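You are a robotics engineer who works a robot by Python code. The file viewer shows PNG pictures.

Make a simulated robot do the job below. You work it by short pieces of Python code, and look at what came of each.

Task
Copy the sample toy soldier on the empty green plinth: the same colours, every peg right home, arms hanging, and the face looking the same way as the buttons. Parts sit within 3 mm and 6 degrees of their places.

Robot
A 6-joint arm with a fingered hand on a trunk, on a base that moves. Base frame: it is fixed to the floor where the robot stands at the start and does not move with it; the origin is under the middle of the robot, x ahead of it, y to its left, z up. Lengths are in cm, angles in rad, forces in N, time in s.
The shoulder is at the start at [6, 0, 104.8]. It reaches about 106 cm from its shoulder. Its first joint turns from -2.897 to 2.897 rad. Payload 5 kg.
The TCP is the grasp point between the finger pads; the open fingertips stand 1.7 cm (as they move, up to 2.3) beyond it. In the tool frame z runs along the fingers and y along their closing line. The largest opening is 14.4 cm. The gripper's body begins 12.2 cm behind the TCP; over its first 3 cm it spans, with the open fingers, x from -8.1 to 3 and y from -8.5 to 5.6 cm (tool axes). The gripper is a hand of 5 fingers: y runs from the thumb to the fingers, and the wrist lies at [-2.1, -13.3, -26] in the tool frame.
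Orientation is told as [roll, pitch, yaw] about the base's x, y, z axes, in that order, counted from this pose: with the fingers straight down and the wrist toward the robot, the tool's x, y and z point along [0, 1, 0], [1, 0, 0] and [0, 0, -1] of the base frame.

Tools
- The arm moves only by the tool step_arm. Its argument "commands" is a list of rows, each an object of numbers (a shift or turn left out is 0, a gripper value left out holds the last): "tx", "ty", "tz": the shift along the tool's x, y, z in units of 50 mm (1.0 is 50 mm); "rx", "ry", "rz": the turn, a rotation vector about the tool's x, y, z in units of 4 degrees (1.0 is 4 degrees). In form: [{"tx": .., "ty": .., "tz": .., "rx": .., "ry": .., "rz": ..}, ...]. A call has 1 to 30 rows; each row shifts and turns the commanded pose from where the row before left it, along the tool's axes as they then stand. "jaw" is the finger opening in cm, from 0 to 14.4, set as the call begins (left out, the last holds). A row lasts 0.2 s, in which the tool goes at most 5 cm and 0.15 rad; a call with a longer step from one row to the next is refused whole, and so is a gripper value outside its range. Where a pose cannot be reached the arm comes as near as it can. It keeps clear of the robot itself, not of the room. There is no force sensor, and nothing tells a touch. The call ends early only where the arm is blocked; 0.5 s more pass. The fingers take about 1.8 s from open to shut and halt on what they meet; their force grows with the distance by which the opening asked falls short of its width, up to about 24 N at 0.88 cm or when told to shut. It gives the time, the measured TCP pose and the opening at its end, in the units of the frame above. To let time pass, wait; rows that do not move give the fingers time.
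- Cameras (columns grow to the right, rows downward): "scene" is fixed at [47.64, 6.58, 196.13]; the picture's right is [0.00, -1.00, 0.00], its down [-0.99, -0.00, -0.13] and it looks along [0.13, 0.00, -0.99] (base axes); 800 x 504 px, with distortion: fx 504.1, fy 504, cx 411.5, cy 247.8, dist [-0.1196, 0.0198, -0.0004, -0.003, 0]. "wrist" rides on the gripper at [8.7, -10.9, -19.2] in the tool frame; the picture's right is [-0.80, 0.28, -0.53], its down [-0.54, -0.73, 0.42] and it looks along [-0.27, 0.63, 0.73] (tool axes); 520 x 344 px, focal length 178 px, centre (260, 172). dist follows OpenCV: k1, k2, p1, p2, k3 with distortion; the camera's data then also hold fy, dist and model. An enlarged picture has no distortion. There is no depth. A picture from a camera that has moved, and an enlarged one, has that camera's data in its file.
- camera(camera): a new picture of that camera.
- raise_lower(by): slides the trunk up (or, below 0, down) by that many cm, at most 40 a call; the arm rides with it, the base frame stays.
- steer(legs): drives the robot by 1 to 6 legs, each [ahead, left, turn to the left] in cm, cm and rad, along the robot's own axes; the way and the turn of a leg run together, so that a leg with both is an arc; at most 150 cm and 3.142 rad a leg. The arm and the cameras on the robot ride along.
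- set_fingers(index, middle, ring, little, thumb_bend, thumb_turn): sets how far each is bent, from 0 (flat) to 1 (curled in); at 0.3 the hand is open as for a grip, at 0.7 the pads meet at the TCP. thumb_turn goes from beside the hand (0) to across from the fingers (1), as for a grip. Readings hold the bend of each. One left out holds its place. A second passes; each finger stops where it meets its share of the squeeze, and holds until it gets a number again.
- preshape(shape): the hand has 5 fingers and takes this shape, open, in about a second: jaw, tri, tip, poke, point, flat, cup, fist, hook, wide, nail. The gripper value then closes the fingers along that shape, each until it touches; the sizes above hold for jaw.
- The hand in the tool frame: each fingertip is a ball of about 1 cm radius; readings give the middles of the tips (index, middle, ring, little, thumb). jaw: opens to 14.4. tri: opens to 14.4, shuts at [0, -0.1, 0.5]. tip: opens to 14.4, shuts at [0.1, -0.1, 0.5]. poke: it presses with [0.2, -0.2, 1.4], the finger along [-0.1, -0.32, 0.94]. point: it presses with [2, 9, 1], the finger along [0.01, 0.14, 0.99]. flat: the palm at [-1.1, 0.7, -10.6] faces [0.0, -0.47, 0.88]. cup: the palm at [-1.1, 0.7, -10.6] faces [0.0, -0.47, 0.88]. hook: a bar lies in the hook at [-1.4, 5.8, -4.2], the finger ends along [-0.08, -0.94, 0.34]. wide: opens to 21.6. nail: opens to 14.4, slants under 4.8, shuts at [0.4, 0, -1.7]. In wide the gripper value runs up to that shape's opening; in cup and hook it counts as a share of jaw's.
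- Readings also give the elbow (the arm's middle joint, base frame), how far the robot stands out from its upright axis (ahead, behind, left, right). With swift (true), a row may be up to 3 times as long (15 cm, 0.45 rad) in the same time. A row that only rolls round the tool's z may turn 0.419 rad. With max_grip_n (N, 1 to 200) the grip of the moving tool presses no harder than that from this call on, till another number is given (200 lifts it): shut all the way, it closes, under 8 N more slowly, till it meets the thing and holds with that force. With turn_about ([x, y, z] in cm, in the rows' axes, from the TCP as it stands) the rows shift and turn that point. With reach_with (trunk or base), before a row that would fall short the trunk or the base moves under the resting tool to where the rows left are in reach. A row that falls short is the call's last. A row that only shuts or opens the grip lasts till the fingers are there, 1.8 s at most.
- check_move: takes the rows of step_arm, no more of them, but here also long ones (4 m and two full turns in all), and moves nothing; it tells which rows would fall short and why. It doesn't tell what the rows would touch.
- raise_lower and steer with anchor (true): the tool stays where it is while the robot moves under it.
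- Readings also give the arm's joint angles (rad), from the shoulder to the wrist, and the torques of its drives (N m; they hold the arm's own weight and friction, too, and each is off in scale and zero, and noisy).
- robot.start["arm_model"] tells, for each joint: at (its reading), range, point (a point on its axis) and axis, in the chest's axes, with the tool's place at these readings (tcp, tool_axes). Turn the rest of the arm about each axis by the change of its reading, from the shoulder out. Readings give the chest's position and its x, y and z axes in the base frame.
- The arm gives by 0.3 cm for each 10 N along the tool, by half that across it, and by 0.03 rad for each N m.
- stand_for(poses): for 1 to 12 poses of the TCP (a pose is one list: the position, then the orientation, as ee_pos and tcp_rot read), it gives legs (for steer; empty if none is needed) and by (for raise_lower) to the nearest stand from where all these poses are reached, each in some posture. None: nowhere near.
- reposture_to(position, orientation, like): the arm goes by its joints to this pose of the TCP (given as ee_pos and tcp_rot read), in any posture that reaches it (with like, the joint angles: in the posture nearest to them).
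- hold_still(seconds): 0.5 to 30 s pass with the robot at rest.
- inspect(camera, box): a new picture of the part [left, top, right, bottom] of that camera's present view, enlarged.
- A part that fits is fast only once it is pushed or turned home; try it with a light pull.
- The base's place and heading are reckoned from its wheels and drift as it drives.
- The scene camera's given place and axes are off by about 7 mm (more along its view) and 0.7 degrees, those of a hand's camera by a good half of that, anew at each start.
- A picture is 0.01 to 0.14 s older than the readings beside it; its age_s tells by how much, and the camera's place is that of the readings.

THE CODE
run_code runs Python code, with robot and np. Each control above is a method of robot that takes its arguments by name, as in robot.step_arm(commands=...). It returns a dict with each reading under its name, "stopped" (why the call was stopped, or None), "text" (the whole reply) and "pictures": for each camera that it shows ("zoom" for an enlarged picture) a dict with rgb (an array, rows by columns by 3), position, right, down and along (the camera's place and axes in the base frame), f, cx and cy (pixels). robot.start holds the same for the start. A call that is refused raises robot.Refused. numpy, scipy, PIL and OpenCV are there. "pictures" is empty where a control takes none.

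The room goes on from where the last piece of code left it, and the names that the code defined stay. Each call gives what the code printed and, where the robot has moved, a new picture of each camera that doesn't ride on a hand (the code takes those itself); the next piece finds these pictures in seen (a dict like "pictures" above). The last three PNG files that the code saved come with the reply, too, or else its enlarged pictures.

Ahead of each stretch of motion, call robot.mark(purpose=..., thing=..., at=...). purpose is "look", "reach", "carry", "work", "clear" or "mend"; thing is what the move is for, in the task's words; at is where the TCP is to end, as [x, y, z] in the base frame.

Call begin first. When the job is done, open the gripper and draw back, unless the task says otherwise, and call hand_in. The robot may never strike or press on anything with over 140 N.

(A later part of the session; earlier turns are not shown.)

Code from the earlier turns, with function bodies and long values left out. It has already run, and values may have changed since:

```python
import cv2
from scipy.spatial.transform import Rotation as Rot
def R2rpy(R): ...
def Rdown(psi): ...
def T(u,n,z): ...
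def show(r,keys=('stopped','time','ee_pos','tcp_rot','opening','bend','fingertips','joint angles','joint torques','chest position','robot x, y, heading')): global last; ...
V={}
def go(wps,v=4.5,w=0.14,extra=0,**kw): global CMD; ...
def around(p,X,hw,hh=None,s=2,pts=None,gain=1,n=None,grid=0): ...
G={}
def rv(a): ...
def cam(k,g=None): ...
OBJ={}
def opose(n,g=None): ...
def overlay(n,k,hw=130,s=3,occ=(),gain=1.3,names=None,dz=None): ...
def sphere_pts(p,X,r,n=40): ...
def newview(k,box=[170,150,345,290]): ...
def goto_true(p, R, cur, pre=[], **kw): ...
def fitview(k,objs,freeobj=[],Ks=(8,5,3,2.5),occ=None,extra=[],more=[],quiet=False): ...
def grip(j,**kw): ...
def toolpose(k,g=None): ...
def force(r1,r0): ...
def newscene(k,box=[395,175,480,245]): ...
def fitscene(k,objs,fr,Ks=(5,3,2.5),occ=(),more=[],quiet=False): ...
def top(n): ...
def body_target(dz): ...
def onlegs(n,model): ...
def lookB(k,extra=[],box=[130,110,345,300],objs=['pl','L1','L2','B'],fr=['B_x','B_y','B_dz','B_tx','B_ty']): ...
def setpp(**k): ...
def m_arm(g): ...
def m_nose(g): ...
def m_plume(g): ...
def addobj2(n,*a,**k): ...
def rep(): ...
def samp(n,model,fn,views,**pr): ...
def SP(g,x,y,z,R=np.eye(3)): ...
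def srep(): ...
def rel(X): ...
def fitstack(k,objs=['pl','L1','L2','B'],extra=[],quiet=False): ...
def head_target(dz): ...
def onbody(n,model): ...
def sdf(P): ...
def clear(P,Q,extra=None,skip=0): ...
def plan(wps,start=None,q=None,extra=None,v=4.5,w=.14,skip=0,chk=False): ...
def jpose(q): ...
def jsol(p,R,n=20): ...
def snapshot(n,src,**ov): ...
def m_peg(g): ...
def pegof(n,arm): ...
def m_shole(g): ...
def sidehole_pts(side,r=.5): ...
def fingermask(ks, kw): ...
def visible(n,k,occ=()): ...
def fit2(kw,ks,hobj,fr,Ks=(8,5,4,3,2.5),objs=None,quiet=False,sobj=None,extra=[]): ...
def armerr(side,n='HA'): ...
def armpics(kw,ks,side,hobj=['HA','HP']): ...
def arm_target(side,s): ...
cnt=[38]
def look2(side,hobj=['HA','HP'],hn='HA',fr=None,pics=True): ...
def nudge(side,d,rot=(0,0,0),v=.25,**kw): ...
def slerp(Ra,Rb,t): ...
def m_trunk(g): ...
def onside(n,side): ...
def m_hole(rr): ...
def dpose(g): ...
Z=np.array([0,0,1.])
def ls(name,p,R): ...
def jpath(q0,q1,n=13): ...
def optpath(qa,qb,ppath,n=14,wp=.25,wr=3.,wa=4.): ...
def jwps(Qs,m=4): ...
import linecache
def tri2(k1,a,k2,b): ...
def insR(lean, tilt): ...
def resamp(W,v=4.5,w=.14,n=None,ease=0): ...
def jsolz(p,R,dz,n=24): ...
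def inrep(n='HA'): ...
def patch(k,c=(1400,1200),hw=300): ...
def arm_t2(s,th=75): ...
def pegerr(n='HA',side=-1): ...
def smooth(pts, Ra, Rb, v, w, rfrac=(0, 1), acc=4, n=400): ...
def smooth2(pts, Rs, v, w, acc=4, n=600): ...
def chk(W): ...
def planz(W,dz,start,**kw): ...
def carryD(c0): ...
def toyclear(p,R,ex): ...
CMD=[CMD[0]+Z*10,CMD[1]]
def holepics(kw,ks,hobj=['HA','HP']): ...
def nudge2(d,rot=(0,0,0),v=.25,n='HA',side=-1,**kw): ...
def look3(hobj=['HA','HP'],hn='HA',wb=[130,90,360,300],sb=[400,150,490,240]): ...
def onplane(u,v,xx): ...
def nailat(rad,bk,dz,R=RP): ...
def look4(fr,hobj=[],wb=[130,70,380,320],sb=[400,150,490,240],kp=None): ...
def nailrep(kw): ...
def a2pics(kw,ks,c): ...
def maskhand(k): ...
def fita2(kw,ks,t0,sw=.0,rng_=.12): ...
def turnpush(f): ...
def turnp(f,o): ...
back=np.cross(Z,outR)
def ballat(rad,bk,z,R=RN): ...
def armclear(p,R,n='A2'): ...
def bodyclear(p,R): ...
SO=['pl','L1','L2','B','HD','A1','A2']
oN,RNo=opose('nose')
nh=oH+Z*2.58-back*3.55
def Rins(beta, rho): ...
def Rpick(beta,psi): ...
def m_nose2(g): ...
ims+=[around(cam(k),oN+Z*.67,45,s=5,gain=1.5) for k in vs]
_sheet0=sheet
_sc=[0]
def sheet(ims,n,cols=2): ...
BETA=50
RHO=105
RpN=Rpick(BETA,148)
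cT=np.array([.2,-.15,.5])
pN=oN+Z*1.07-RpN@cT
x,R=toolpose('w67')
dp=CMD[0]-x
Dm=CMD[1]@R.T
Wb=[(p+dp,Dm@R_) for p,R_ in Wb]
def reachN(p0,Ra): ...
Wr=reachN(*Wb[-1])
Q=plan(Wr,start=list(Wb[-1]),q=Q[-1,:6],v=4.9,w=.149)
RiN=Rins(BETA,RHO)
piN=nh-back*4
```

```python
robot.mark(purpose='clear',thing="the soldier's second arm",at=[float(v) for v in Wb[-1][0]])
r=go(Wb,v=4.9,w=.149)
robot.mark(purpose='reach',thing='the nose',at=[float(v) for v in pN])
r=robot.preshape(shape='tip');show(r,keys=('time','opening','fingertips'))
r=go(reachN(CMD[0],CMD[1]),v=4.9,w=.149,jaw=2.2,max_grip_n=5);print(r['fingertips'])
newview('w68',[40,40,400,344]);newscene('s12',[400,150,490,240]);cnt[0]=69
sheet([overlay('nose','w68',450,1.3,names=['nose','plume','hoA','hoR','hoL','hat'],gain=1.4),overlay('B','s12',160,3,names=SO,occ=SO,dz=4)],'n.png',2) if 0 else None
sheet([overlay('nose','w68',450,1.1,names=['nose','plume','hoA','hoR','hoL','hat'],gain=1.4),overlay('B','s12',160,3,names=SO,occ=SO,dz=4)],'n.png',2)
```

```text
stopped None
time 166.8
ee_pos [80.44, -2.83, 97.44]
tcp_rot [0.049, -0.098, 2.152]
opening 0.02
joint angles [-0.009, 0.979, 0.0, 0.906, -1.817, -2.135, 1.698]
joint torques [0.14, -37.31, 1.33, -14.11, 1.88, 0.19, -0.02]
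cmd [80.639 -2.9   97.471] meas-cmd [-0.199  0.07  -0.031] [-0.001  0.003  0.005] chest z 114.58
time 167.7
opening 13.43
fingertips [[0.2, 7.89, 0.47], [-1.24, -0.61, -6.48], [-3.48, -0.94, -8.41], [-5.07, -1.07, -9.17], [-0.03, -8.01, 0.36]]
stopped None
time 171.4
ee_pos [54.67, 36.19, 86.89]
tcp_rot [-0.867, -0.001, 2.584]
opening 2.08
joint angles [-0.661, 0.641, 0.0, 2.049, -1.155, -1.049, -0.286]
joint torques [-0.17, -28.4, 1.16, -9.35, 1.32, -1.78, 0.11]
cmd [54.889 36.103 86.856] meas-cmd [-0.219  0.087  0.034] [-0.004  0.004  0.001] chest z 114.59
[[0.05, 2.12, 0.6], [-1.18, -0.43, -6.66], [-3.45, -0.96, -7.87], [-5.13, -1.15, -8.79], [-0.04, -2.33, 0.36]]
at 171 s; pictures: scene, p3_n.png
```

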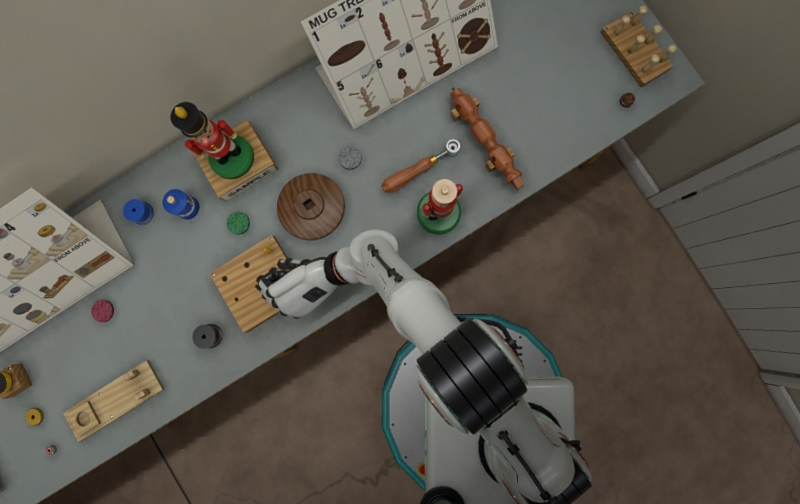

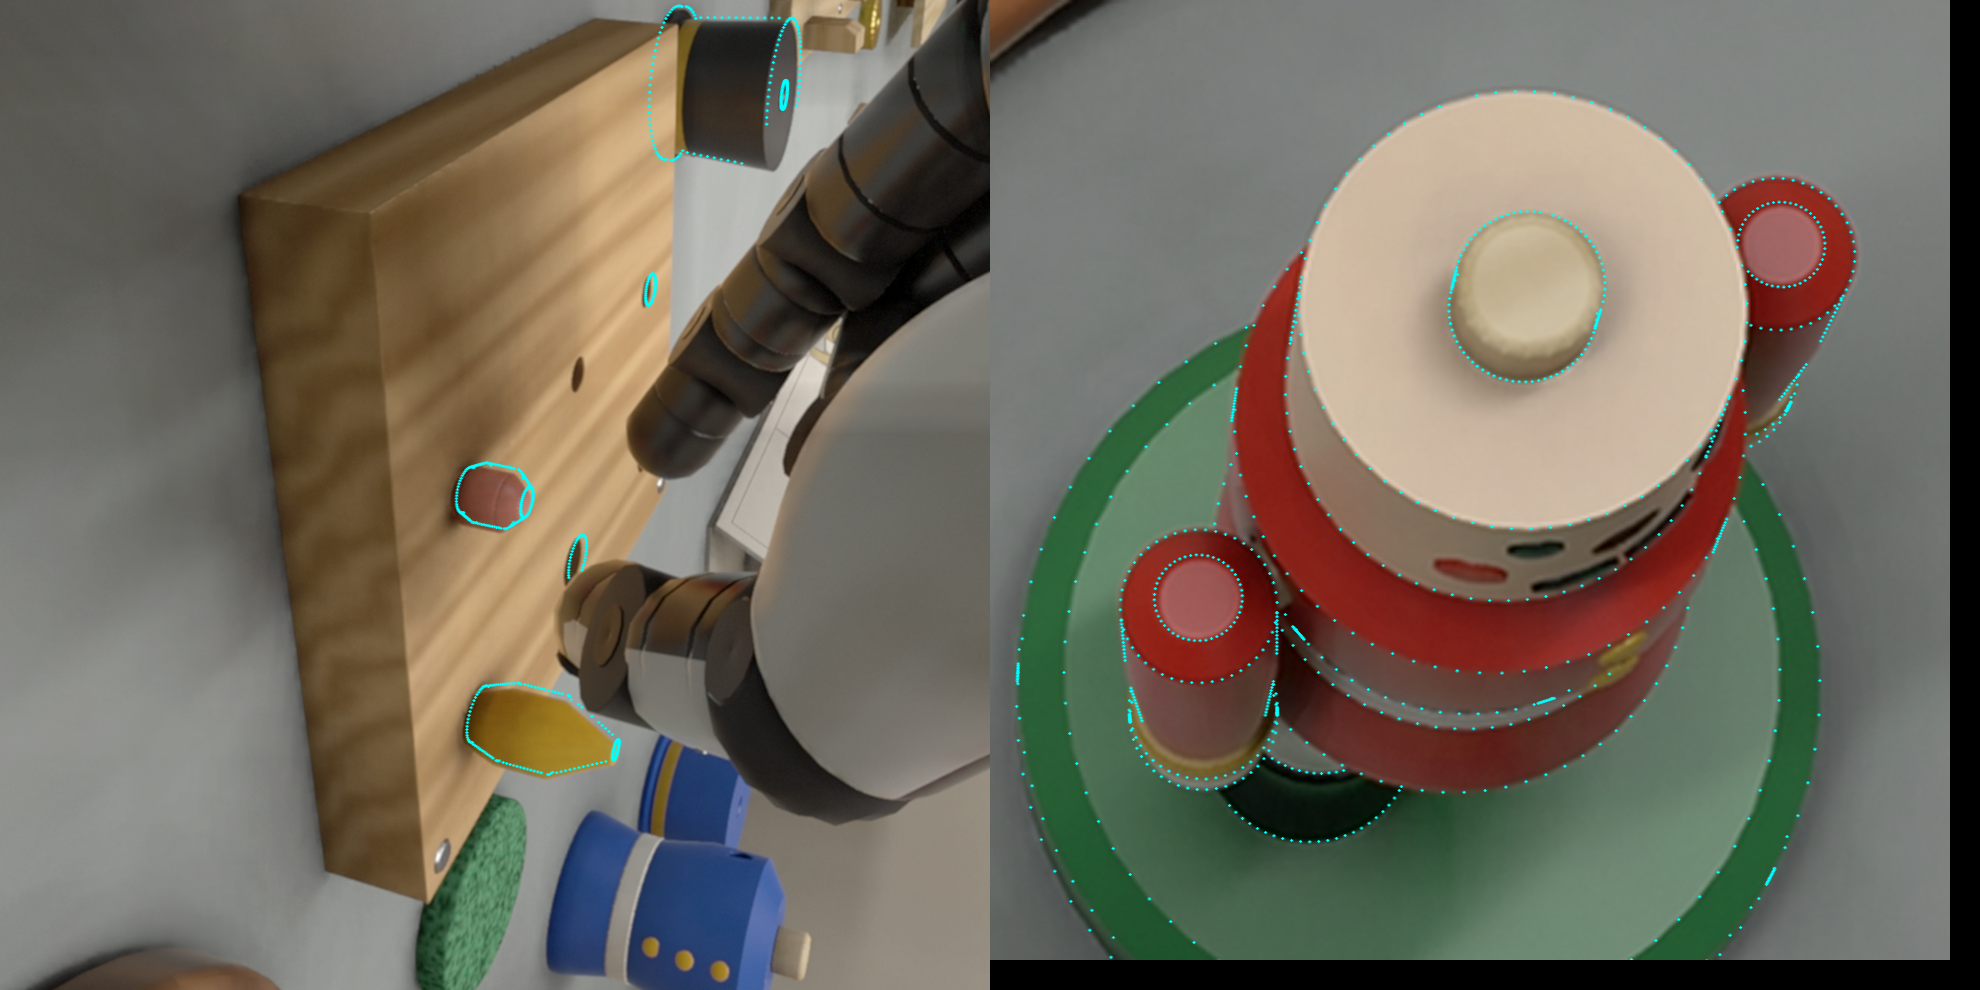

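```python
def handmask(k):
    # thumb and index in a wrist view, for the pinch shapes
    x,R=toolpose(k);p=cam(k);ft=np.array(V[k]['read']['fingertips']);i=ft[0]+[.15,-.15,0];t=ft[4]+[.15,-.1,0];M=[]
    for L in(((i,1.02),(i+[.45,1,-2.1],1.45),(i+[1.1,2,-5.5],1.6)),((t,1.18),(t+[0,-1.2,-2.8],1.62),(t+[0,-2.6,-7],1.9))):
        Q=np.vstack([sphere_pts(p,x+R@np.array(c),r_) for c,r_ in L]);M.append((cv2.convexHull(Q.astype(np.float32))[:,0],1e3))
    V[k]['fm']=M
oh2=opose('aR')[0]-.68*opose('aR')[1][:,2];addobj2('hoB',m_hole('o_r2'),oh2[0],oh2[1],'zb')
fitscene('w47',['hoB'],['hoB_x','hoB_y'],Ks=(8,5,3,2.5),more=[('hoB','w45')])
handmask('w68')
LM=['nose','plume','hoA','hoB','hoR','hoL']
fitview('w68',LM,Ks=(10,6,4,3),occ=['nose','plume'],quiet=True)
np_=['n_r0','n_r1','n_h1','n_r2','n_h2','n_r3','n_h','f_r0','f_r1','f_h1','f_r2','f_h2','f_r3','f_h','nose_x','nose_y','plume_x','plume_y']
fitview('w68',LM,np_,Ks=(5,4,3,2.5),occ=['nose','plume'],more=[(n,k) for n in('nose','plume') for k in('w47','w3','w4')])
oN=opose('nose')[0];x,R=toolpose('w68');print('tool',x,R2rpy(R),'nose grip pt in tool',R.T@(oN+Z*1.05-x))
p=cam('w68');ft=np.array(last['fingertips'])
fp=[(np.vstack([sphere_pts(p,x+R@(ft[0]+[.15,-.15,0]),.92),sphere_pts(p,x+R@(ft[4]+[.15,-.1,0]),1.07)]),(255,255,0))]
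sheet([overlay('nose','w68',60,5,gain=1.4),overlay('plume','w68',100,3,gain=1.4),around(p,x+R@[0,0,.5],200,s=3,pts=fp,gain=1.6)],'n.png',3) if 0 else None
sheet([overlay('nose','w68',60,5,gain=1.4),overlay('plume','w68',100,3,gain=1.4),around(p,x+R@[0,0,.5],200,s=1.6,pts=fp,gain=1.6)],'n.png',3)
```

```text
Traceback (most recent call last):
  File "code31", line 8, in fitscene
    EB=[b for b in[edgeblock(n,k,K,occ) for n in objs]+[edgeblock(n,k2,K,occ) for n,k2 in more] if b]
                   ~~~~~~~~~^^^^^^^^^^^
  File "code18", line 10, in edgeblock
    p,uv,nr,ok=visible(n,k,occ);i=np.where(ok)[0]
               ~~~~~~~^^^^^^^^^
  File "code68", line 24, in visible
    p,uv,nr,ok=_vis(n,k,occ)
               ~~~~^^^^^^^^^
  File "code24", line 28, in visible
    H,W=p['rgb'].shape[:2];ok&=(uv>8).all(1)&(uv[:,0]<W-8)&(uv[:,1]<H-8)&~handmask(p,uv,P=P)
                                                                          ~~~~~~~~^^^^^^^^^^
TypeError: handmask() got an unexpected keyword argument 'P'
at 171 s; pictures: none, as the robot has not moved
```

```python
pinchmask=handmask
import ast
defs={}
for k in sorted([k for k in linecache.cache if k.startswith('code')],key=lambda s:int(s[4:])):
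    src=''.join(linecache.cache[k][2])
    try:t=ast.parse(src)
    except Exception:continue
    for n in t.body:
        if isinstance(n,ast.FunctionDef):defs.setdefault(n.name,[]).append((k,ast.get_source_segment(src,n)))
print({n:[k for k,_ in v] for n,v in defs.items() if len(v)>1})
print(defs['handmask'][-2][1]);exec(defs['handmask'][-2][1],globals())
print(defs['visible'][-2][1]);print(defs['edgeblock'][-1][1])
```

```text
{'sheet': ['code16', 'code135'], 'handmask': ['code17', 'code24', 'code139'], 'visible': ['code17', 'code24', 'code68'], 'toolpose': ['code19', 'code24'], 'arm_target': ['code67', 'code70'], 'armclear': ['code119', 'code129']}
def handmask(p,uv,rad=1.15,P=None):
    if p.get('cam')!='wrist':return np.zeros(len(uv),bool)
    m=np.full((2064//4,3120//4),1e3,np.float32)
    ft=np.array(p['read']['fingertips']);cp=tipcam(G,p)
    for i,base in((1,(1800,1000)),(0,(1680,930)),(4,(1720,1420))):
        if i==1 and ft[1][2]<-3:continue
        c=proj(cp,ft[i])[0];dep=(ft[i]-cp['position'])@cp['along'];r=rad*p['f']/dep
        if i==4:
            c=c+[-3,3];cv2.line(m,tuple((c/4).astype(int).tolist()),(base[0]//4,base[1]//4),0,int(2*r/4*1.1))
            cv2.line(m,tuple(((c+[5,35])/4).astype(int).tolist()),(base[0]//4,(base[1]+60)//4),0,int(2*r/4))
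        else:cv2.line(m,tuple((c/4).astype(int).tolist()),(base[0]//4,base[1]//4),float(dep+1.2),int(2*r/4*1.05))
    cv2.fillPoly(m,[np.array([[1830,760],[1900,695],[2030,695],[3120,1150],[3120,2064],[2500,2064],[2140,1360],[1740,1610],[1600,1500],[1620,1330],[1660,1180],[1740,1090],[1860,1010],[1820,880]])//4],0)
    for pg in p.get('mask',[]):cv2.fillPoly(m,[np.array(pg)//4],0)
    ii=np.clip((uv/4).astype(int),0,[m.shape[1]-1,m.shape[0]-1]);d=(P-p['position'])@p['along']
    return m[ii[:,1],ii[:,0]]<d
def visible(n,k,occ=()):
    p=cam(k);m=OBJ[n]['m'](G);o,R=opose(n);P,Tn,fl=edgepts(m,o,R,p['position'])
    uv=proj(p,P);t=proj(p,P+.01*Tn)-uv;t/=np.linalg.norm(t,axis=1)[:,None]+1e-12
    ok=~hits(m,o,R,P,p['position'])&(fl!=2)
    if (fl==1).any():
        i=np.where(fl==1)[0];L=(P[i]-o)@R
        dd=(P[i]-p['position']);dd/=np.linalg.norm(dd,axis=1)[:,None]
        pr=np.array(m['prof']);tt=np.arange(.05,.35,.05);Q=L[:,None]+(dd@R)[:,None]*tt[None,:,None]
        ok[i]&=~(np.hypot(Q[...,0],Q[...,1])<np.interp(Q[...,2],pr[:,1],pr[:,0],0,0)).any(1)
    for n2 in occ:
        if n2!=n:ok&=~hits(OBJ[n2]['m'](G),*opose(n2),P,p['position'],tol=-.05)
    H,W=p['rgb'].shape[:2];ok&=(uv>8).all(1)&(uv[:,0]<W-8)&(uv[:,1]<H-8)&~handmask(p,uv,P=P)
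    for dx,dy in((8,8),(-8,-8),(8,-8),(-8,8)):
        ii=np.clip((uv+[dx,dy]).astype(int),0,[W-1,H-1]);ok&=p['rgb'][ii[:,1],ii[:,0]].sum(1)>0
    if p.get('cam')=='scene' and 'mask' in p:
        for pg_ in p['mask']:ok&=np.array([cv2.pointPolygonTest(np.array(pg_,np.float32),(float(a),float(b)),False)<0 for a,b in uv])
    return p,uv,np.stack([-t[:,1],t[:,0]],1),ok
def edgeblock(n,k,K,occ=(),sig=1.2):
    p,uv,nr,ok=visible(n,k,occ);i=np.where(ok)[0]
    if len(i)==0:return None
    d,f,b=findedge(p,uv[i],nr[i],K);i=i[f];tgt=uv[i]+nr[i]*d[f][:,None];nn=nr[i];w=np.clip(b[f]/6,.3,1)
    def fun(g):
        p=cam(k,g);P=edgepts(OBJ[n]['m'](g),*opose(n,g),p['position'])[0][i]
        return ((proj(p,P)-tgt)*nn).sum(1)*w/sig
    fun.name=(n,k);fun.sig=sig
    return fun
at 171 s; pictures: none, as the robot has not moved
```

```python
fitscene('w47',['hoB'],['hoB_x','hoB_y'],Ks=(8,5,3,2.5),more=[('hoB','w45')])
pinchmask('w68')
LM=['nose','plume','hoA','hoB','hoR','hoL']
fitview('w68',LM,Ks=(10,6,4,3),occ=['nose','plume'],quiet=True)
np_=['n_r0','n_r1','n_h1','n_r2','n_h2','n_r3','n_h','f_r0','f_r1','f_h1','f_r2','f_h2','f_r3','f_h','nose_x','nose_y','plume_x','plume_y']
fitview('w68',LM,np_,Ks=(5,4,3,2.5),occ=['nose','plume'],more=[(n,k) for n in('nose','plume') for k in('w47','w3','w4')])
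oN=opose('nose')[0];x,R=toolpose('w68');print('tool',x,R2rpy(R),'nose grip pt in tool',R.T@(oN+Z*1.05-x))
p=cam('w68');ft=np.array(last['fingertips'])
fp=[(np.vstack([sphere_pts(p,x+R@(ft[0]+[.15,-.15,0]),.92),sphere_pts(p,x+R@(ft[4]+[.15,-.1,0]),1.07)]),(255,255,0))]
sheet([overlay('nose','w68',60,5,gain=1.4),overlay('plume','w68',100,3,gain=1.4),around(p,x+R@[0,0,.5],200,s=1.6,pts=fp,gain=1.6)],'n.png',3)
```

```text
[(('hoB', 'w47'), 48, 0.71), (('hoB', 'w45'), 48, 0.49)]
{'hoB_x': (52.12, 0.007), 'hoB_y': (41.935, 0.008)}
[(('nose', 'w68'), 164, 0.52), (('plume', 'w68'), 159, 0.36), (('hoA', 'w68'), 48, 0.58), (('hoB', 'w68'), 48, 0.65), (('hoR', 'w68'), 30, 0.21), (('nose', 'w47'), 171, 0.35), (('nose', 'w3'), 137, 0.34), (('nose', 'w4'), 158, 0.55), (('plume', 'w47'), 166, 0.33), (('plume', 'w3'), 165, 0.42)]
{'w68_t0': (-0.101, 0.006), 'w68_t1': (0.073, 0.023), 'w68_t2': (0.039, 0.01), 'w68_r0': (0.005, 0.001), 'w68_r1': (0.0, 0.001), 'w68_r2': (0.002, 0.001), 'n_r0': (0.47, 0.005), 'n_r1': (0.619, 0.004), 'n_h1': (0.33, 0.018), 'n_r2': (0.604, 0.005), 'n_h2': (0.995, 0.012), 'n_r3': (0.312, 0.003), 'n_h': (1.373, 0.007), 'f_r0': (0.581, 0.007), 'f_r1': (0.834, 0.005), 'f_h1': (0.829, 0.021), 'f_r2': (0.821, 0.007), 'f_h2': (1.952, 0.022), 'f_r3': (0.215, 0.004), 'f_h': (3.362, 0.008), 'nose_x': (55.145, 0.003), 'nose_y': (36.238, 0.003), 'plume_x': (60.211, 0.005), 'plume_y': (39.393, 0.006)}
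tool [54.621 36.276 86.931] [-0.871 -0.003  2.581] nose grip pt in tool [ 2.265 -0.473  2.228]
at 171 s; pictures: p4_n.png
```

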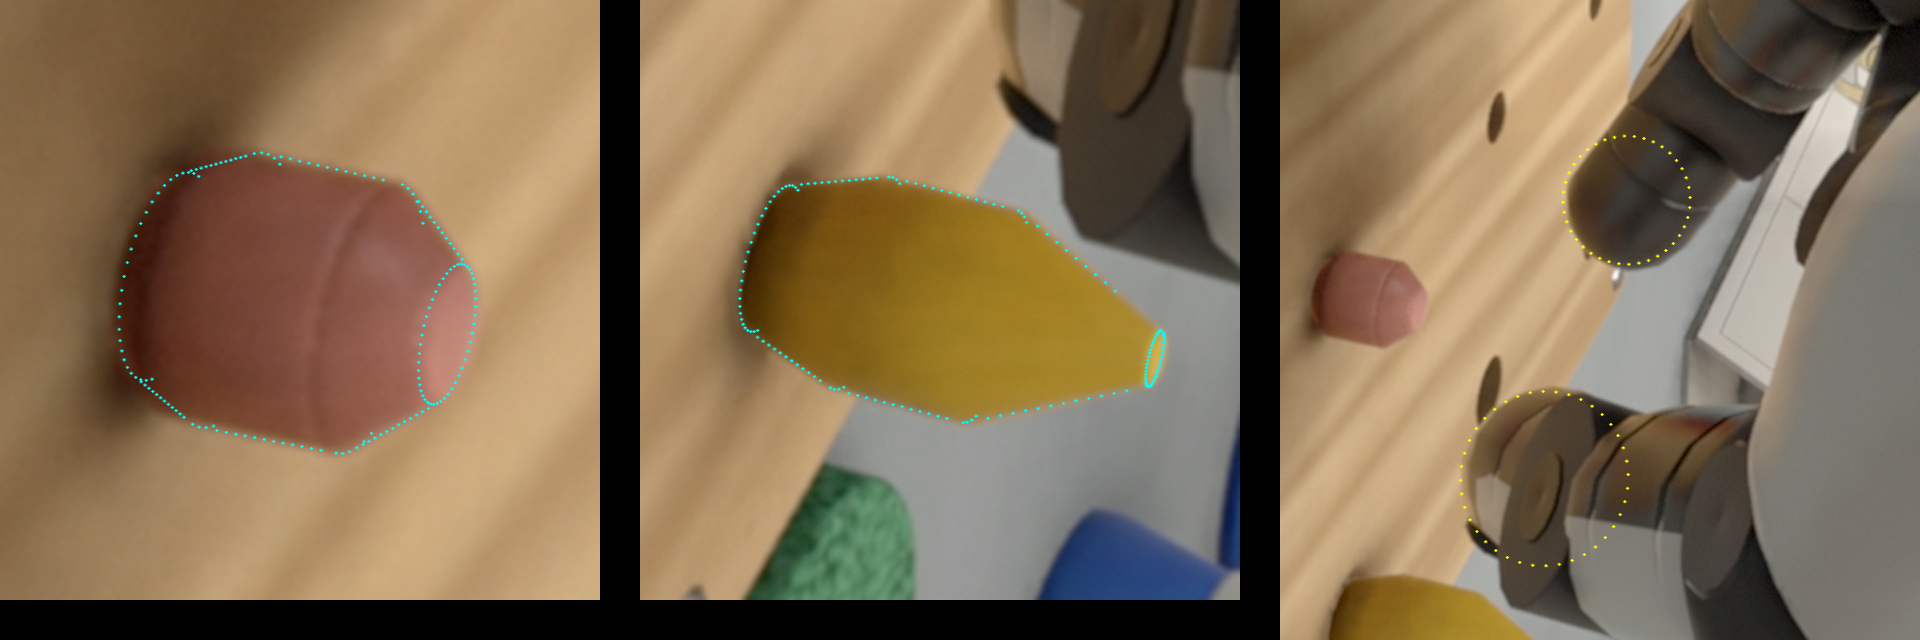

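```python
cT=np.array([.175,-.19,.49])
hh=np.cross(RpN[:,1],Z);RpN2=rv(hh*np.radians(3))@RpN;print(RpN2[:,1])
pN=oN+Z*1.02-RpN2@cT
r=goto_true(pN,RpN2,toolpose('w68'),pre=[(pN+Z*1.5,RpN2),(pN+Z*.4,RpN2)],v=.9);print(r['fingertips'],force(r,V['w68']['read']))
def wlook(k,kp,box=[100,60,380,344],objs=None,Ks=(12,8,5,3,2.5)):
    newview(k,box)
    for j in range(3):G[f'{k}_t{j}']=G[f'{kp}_t{j}'];G[f'{k}_r{j}']=G[f'{kp}_r{j}']
    pinchmask(k);fitview(k,objs or LM,Ks=Ks,occ=['nose','plume']);x,R=toolpose(k);print('tool',x,R2rpy(R));return x,R
x,R=wlook('w69','w68',[60,40,380,344]);cnt[0]=70
print('pinch centre - nose',x+R@cT-oN,'nose grip pt in tool',R.T@(oN+Z*1.0-x))
sheet([overlay('nose','w69',300,2.5,names=LM,gain=1.5)],'n.png',1)
```

```text
[-0.847  0.529  0.052]
stopped None
time 172.7
ee_pos [55.13, 35.98, 84.14]
tcp_rot [-0.874, -0.045, 2.579]
opening 2.08
joint angles [-0.639, 0.733, 0.0, 2.011, -1.11, -1.117, -0.311]
joint torques [-0.62, -28.38, 2.0, -8.42, 1.07, -1.61, 0.19]
cmd [55.133 35.931 84.115] meas-cmd [-0.003  0.049  0.025] [-0.003 -0.004 -0.006] chest z 114.59
[[0.05, 2.12, 0.6], [-1.18, -0.43, -6.66], [-3.45, -0.96, -7.87], [-5.13, -1.15, -8.79], [0.0, -2.18, 0.41]] [ 1.452  1.205 -0.66 ]
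[(('nose', 'w69'), 160, 0.77), (('plume', 'w69'), 53, 0.24), (('hoL', 'w69'), 16, 0.36)]
{'w69_t0': (-0.012, 0.005), 'w69_t1': (0.045, 0.032), 'w69_t2': (-0.063, 0.009), 'w69_r0': (0.004, 0.001), 'w69_r1': (-0.0, 0.001), 'w69_r2': (-0.0, 0.001)}
tool [54.968 36.194 84.216] [-0.875 -0.046  2.58 ]
pinch centre - nose [0.107 0.089 1.048] nose grip pt in tool [ 0.298 -0.149  0.42 ]
at 173 s; pictures: scene, p5_n.png
```

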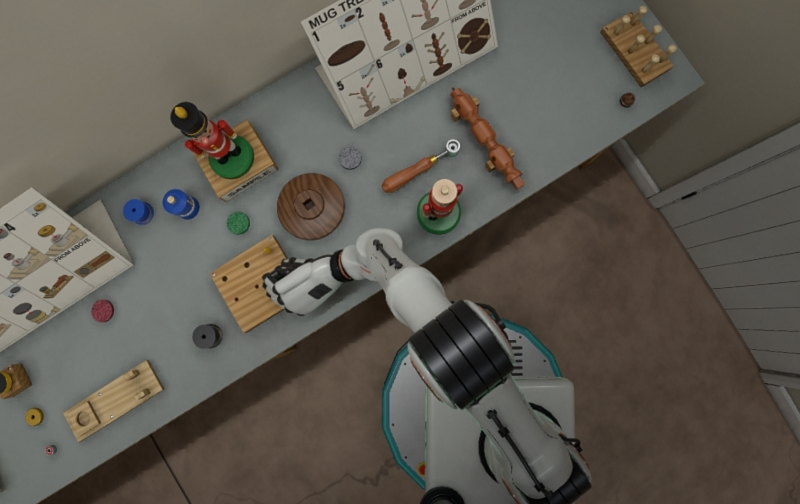

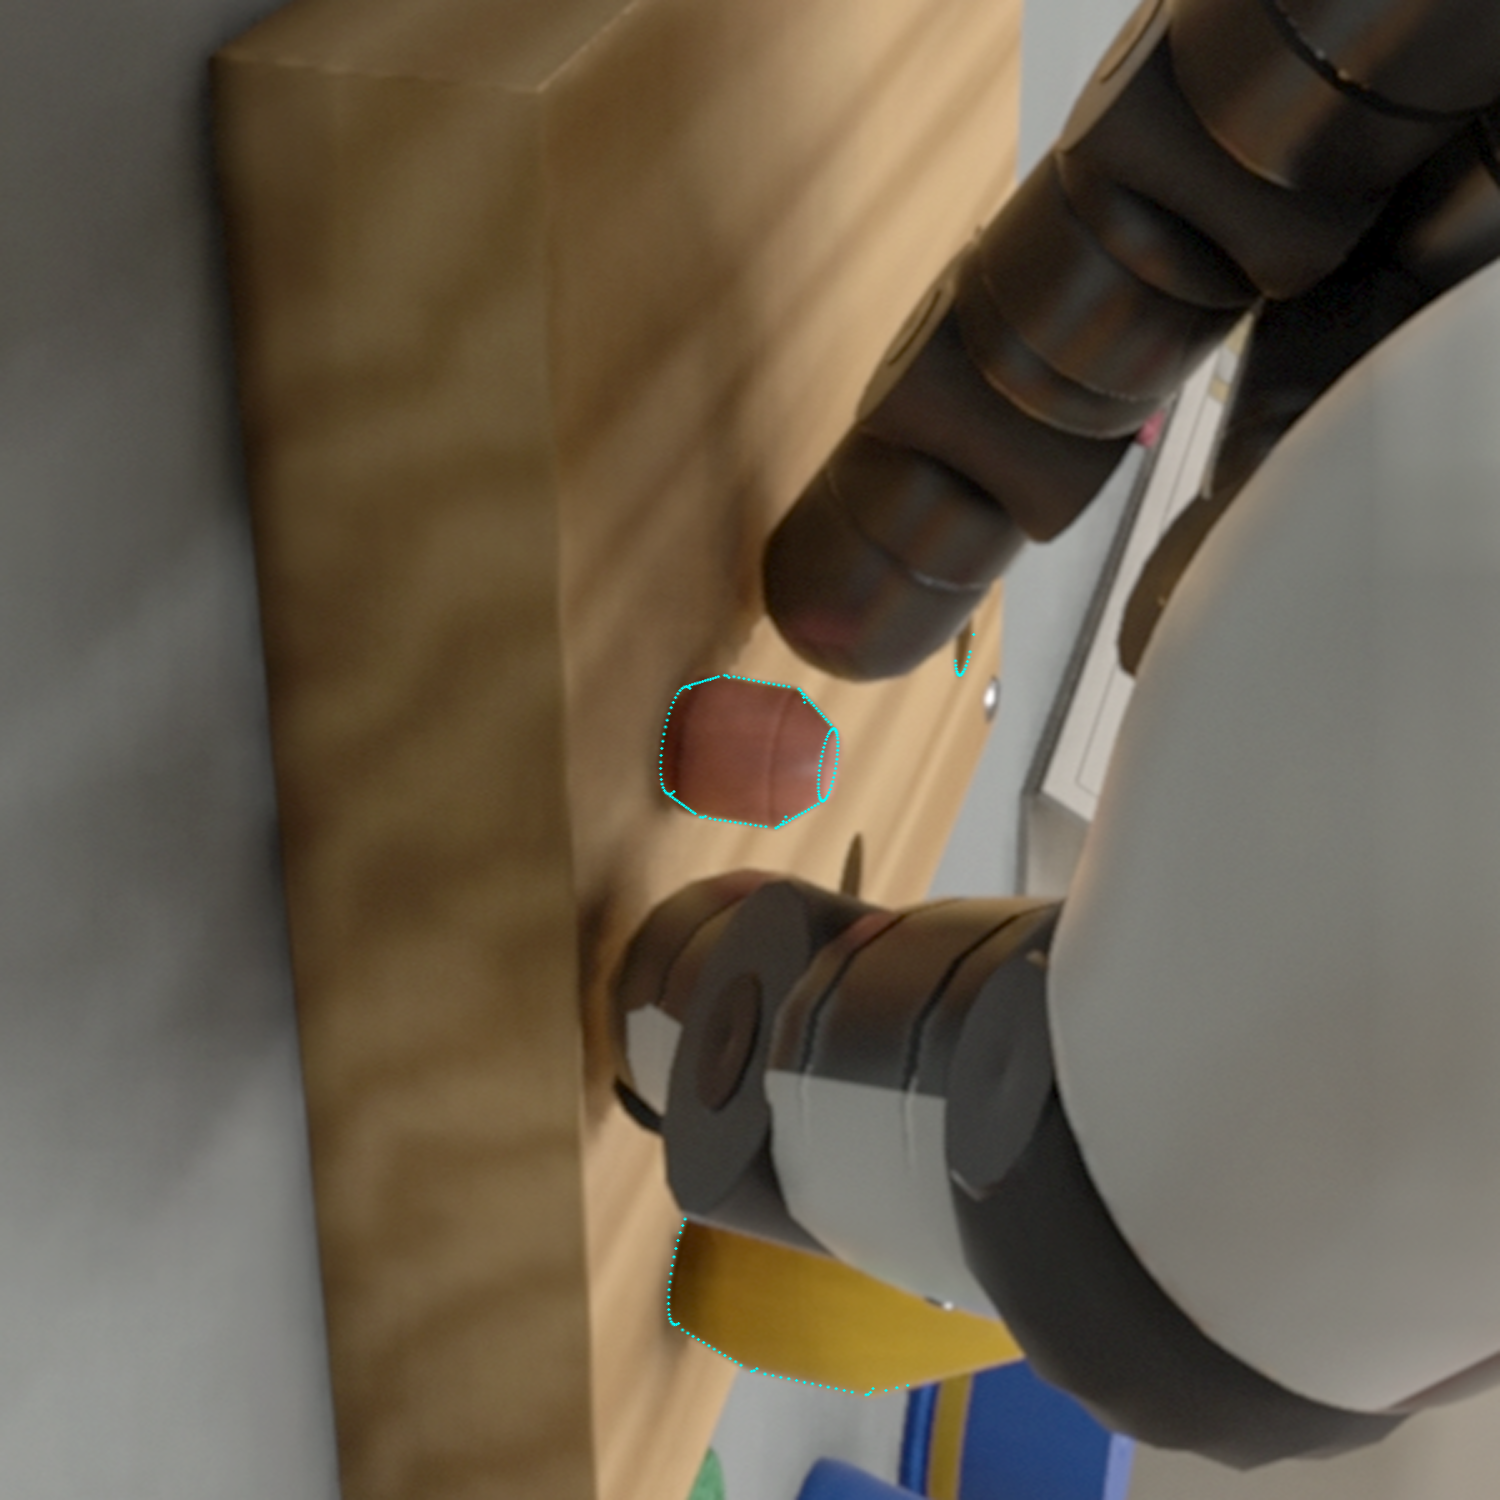

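```python
c0=CMD[0].copy();Rc=CMD[1].copy()
r=go([(c0+np.array([-.09,-.07,-.15]),Rc)],v=.3);print(r['fingertips'],force(r,V['w69']['read']))
r=grip(0,max_grip_n=5);print(force(r,V['w69']['read']))
x,R=wlook('w70','w69',[60,40,380,344]);cnt[0]=71
print('pinch centre - nose',x+R@cT-oN,'nose grip pt in tool',R.T@(oN+Z*1.0-x))
sheet([overlay('nose','w70',300,2.5,names=LM,gain=1.5)],'n.png',1)
```

```text
stopped None
time 173.4
ee_pos [54.93, 36.02, 84.04]
tcp_rot [-0.876, -0.042, 2.58]
opening 2.1
joint angles [-0.641, 0.733, 0.0, 2.014, -1.105, -1.115, -0.319]
joint torques [-0.09, -27.35, 1.29, -7.36, 0.73, -1.47, 0.42]
cmd [55.043 35.861 83.965] meas-cmd [-0.113  0.159  0.075] [-0.003 -0.007 -0.005] chest z 114.59
[[0.05, 2.12, 0.6], [-1.18, -0.43, -6.66], [-3.45, -0.96, -7.87], [-5.13, -1.15, -8.79], [-0.21, -2.23, 0.38]] [0.428 2.031 0.872]
stopped None
time 174.3
ee_pos [54.92, 35.88, 84.1]
tcp_rot [-0.876, -0.045, 2.581]
opening 0.01
bend [0.64, 0.93, 0.95, 0.96, 0.69, 1.0]
fingertips [[0.15, 1.4, 0.65], [-1.18, -0.43, -6.66], [-3.45, -0.96, -7.87], [-5.13, -1.15, -8.79], [-0.04, -1.6, 0.44]]
joint torques [0.11, -25.0, 1.63, -8.04, 0.85, -0.69, 0.44]
[-2.43  -1.872  7.125]
[(('nose', 'w70'), 50, 0.88), (('plume', 'w70'), 84, 0.3), (('hoL', 'w70'), 11, 1.15)]
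{'w70_t0': (-0.049, 0.011), 'w70_t1': (0.122, 0.043), 'w70_t2': (-0.036, 0.013), 'w70_r0': (0.003, 0.001), 'w70_r1': (-0.001, 0.001), 'w70_r2': (0.001, 0.002)}
tool [54.773 36.165 84.2  ] [-0.877 -0.045  2.584]
pinch centre - nose [-0.088  0.062  1.033] nose grip pt in tool [ 0.2   -0.299  0.503]
at 174 s; pictures: scene, p6_n.png
```

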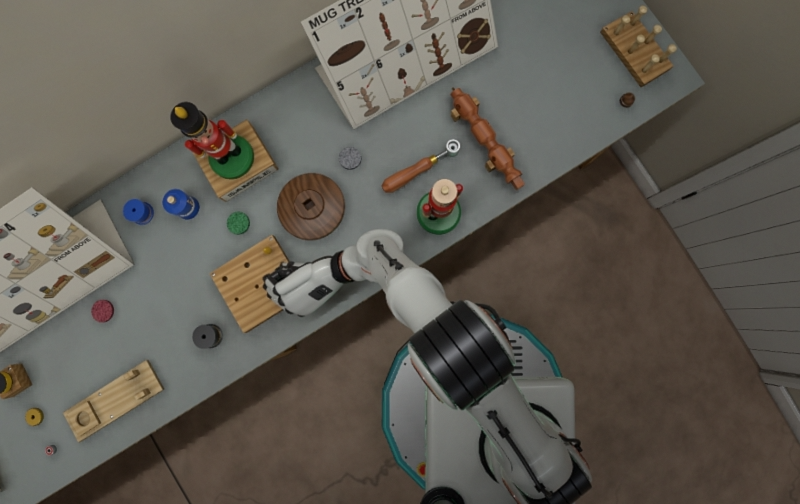

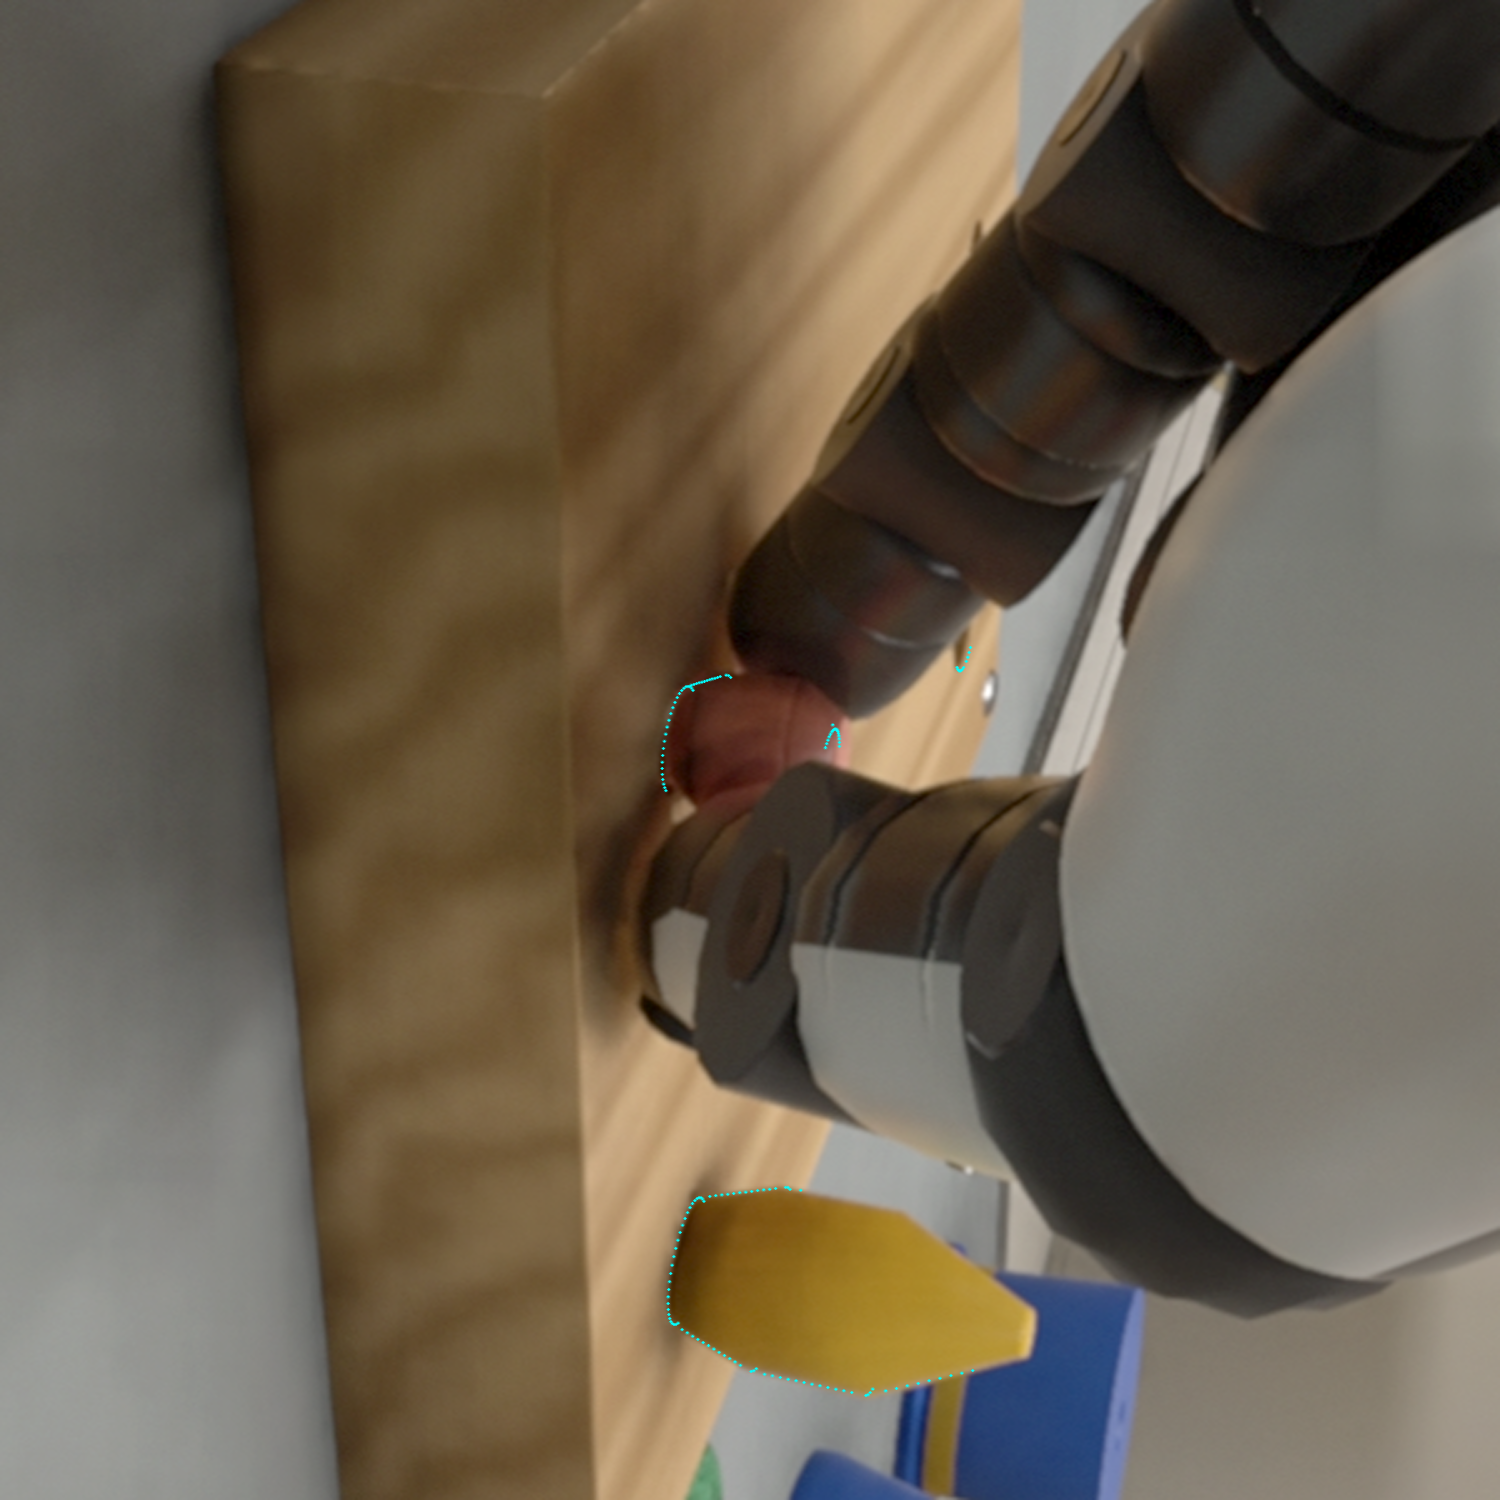

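```python
robot.mark(purpose='carry',thing='the nose',at=[float(v) for v in nh])
c0=CMD[0].copy();Rc=CMD[1].copy()
r=go([(c0+Z*.3,Rc),(c0+Z*.8,Rc),(c0+Z*3.4,Rc)],v=.6);print(r['fingertips'])
newview('w71',[60,40,380,344]);cnt[0]=72
for j in range(3):G[f'w71_t{j}']=G[f'w68_t{j}'];G[f'w71_r{j}']=G[f'w68_r{j}']
x,R=toolpose('w71');p=cam('w71')
sheet([around(p,x+R@cT-Z*1.2,250,s=3.5,gain=1.5)],'n.png',1)
```

```text
stopped None
time 176.2
ee_pos [54.95, 35.84, 87.24]
tcp_rot [-0.872, -0.046, 2.579]
opening 0.36
joint angles [-0.639, 0.649, 0.0, 2.039, -1.152, -1.107, -0.246]
joint torques [-0.36, -27.78, 1.73, -9.68, 1.15, -1.68, 0.16]
cmd [55.043 35.861 87.365] meas-cmd [-0.093 -0.021 -0.125] [-0.004 -0.002 -0.006] chest z 114.59
[[0.04, 1.2, 0.59], [-1.17, -0.47, -7.55], [-3.54, -0.82, -8.67], [-5.17, -0.97, -9.49], [-0.04, -1.6, 0.44]]
at 176 s; pictures: scene, p7_n.png
```

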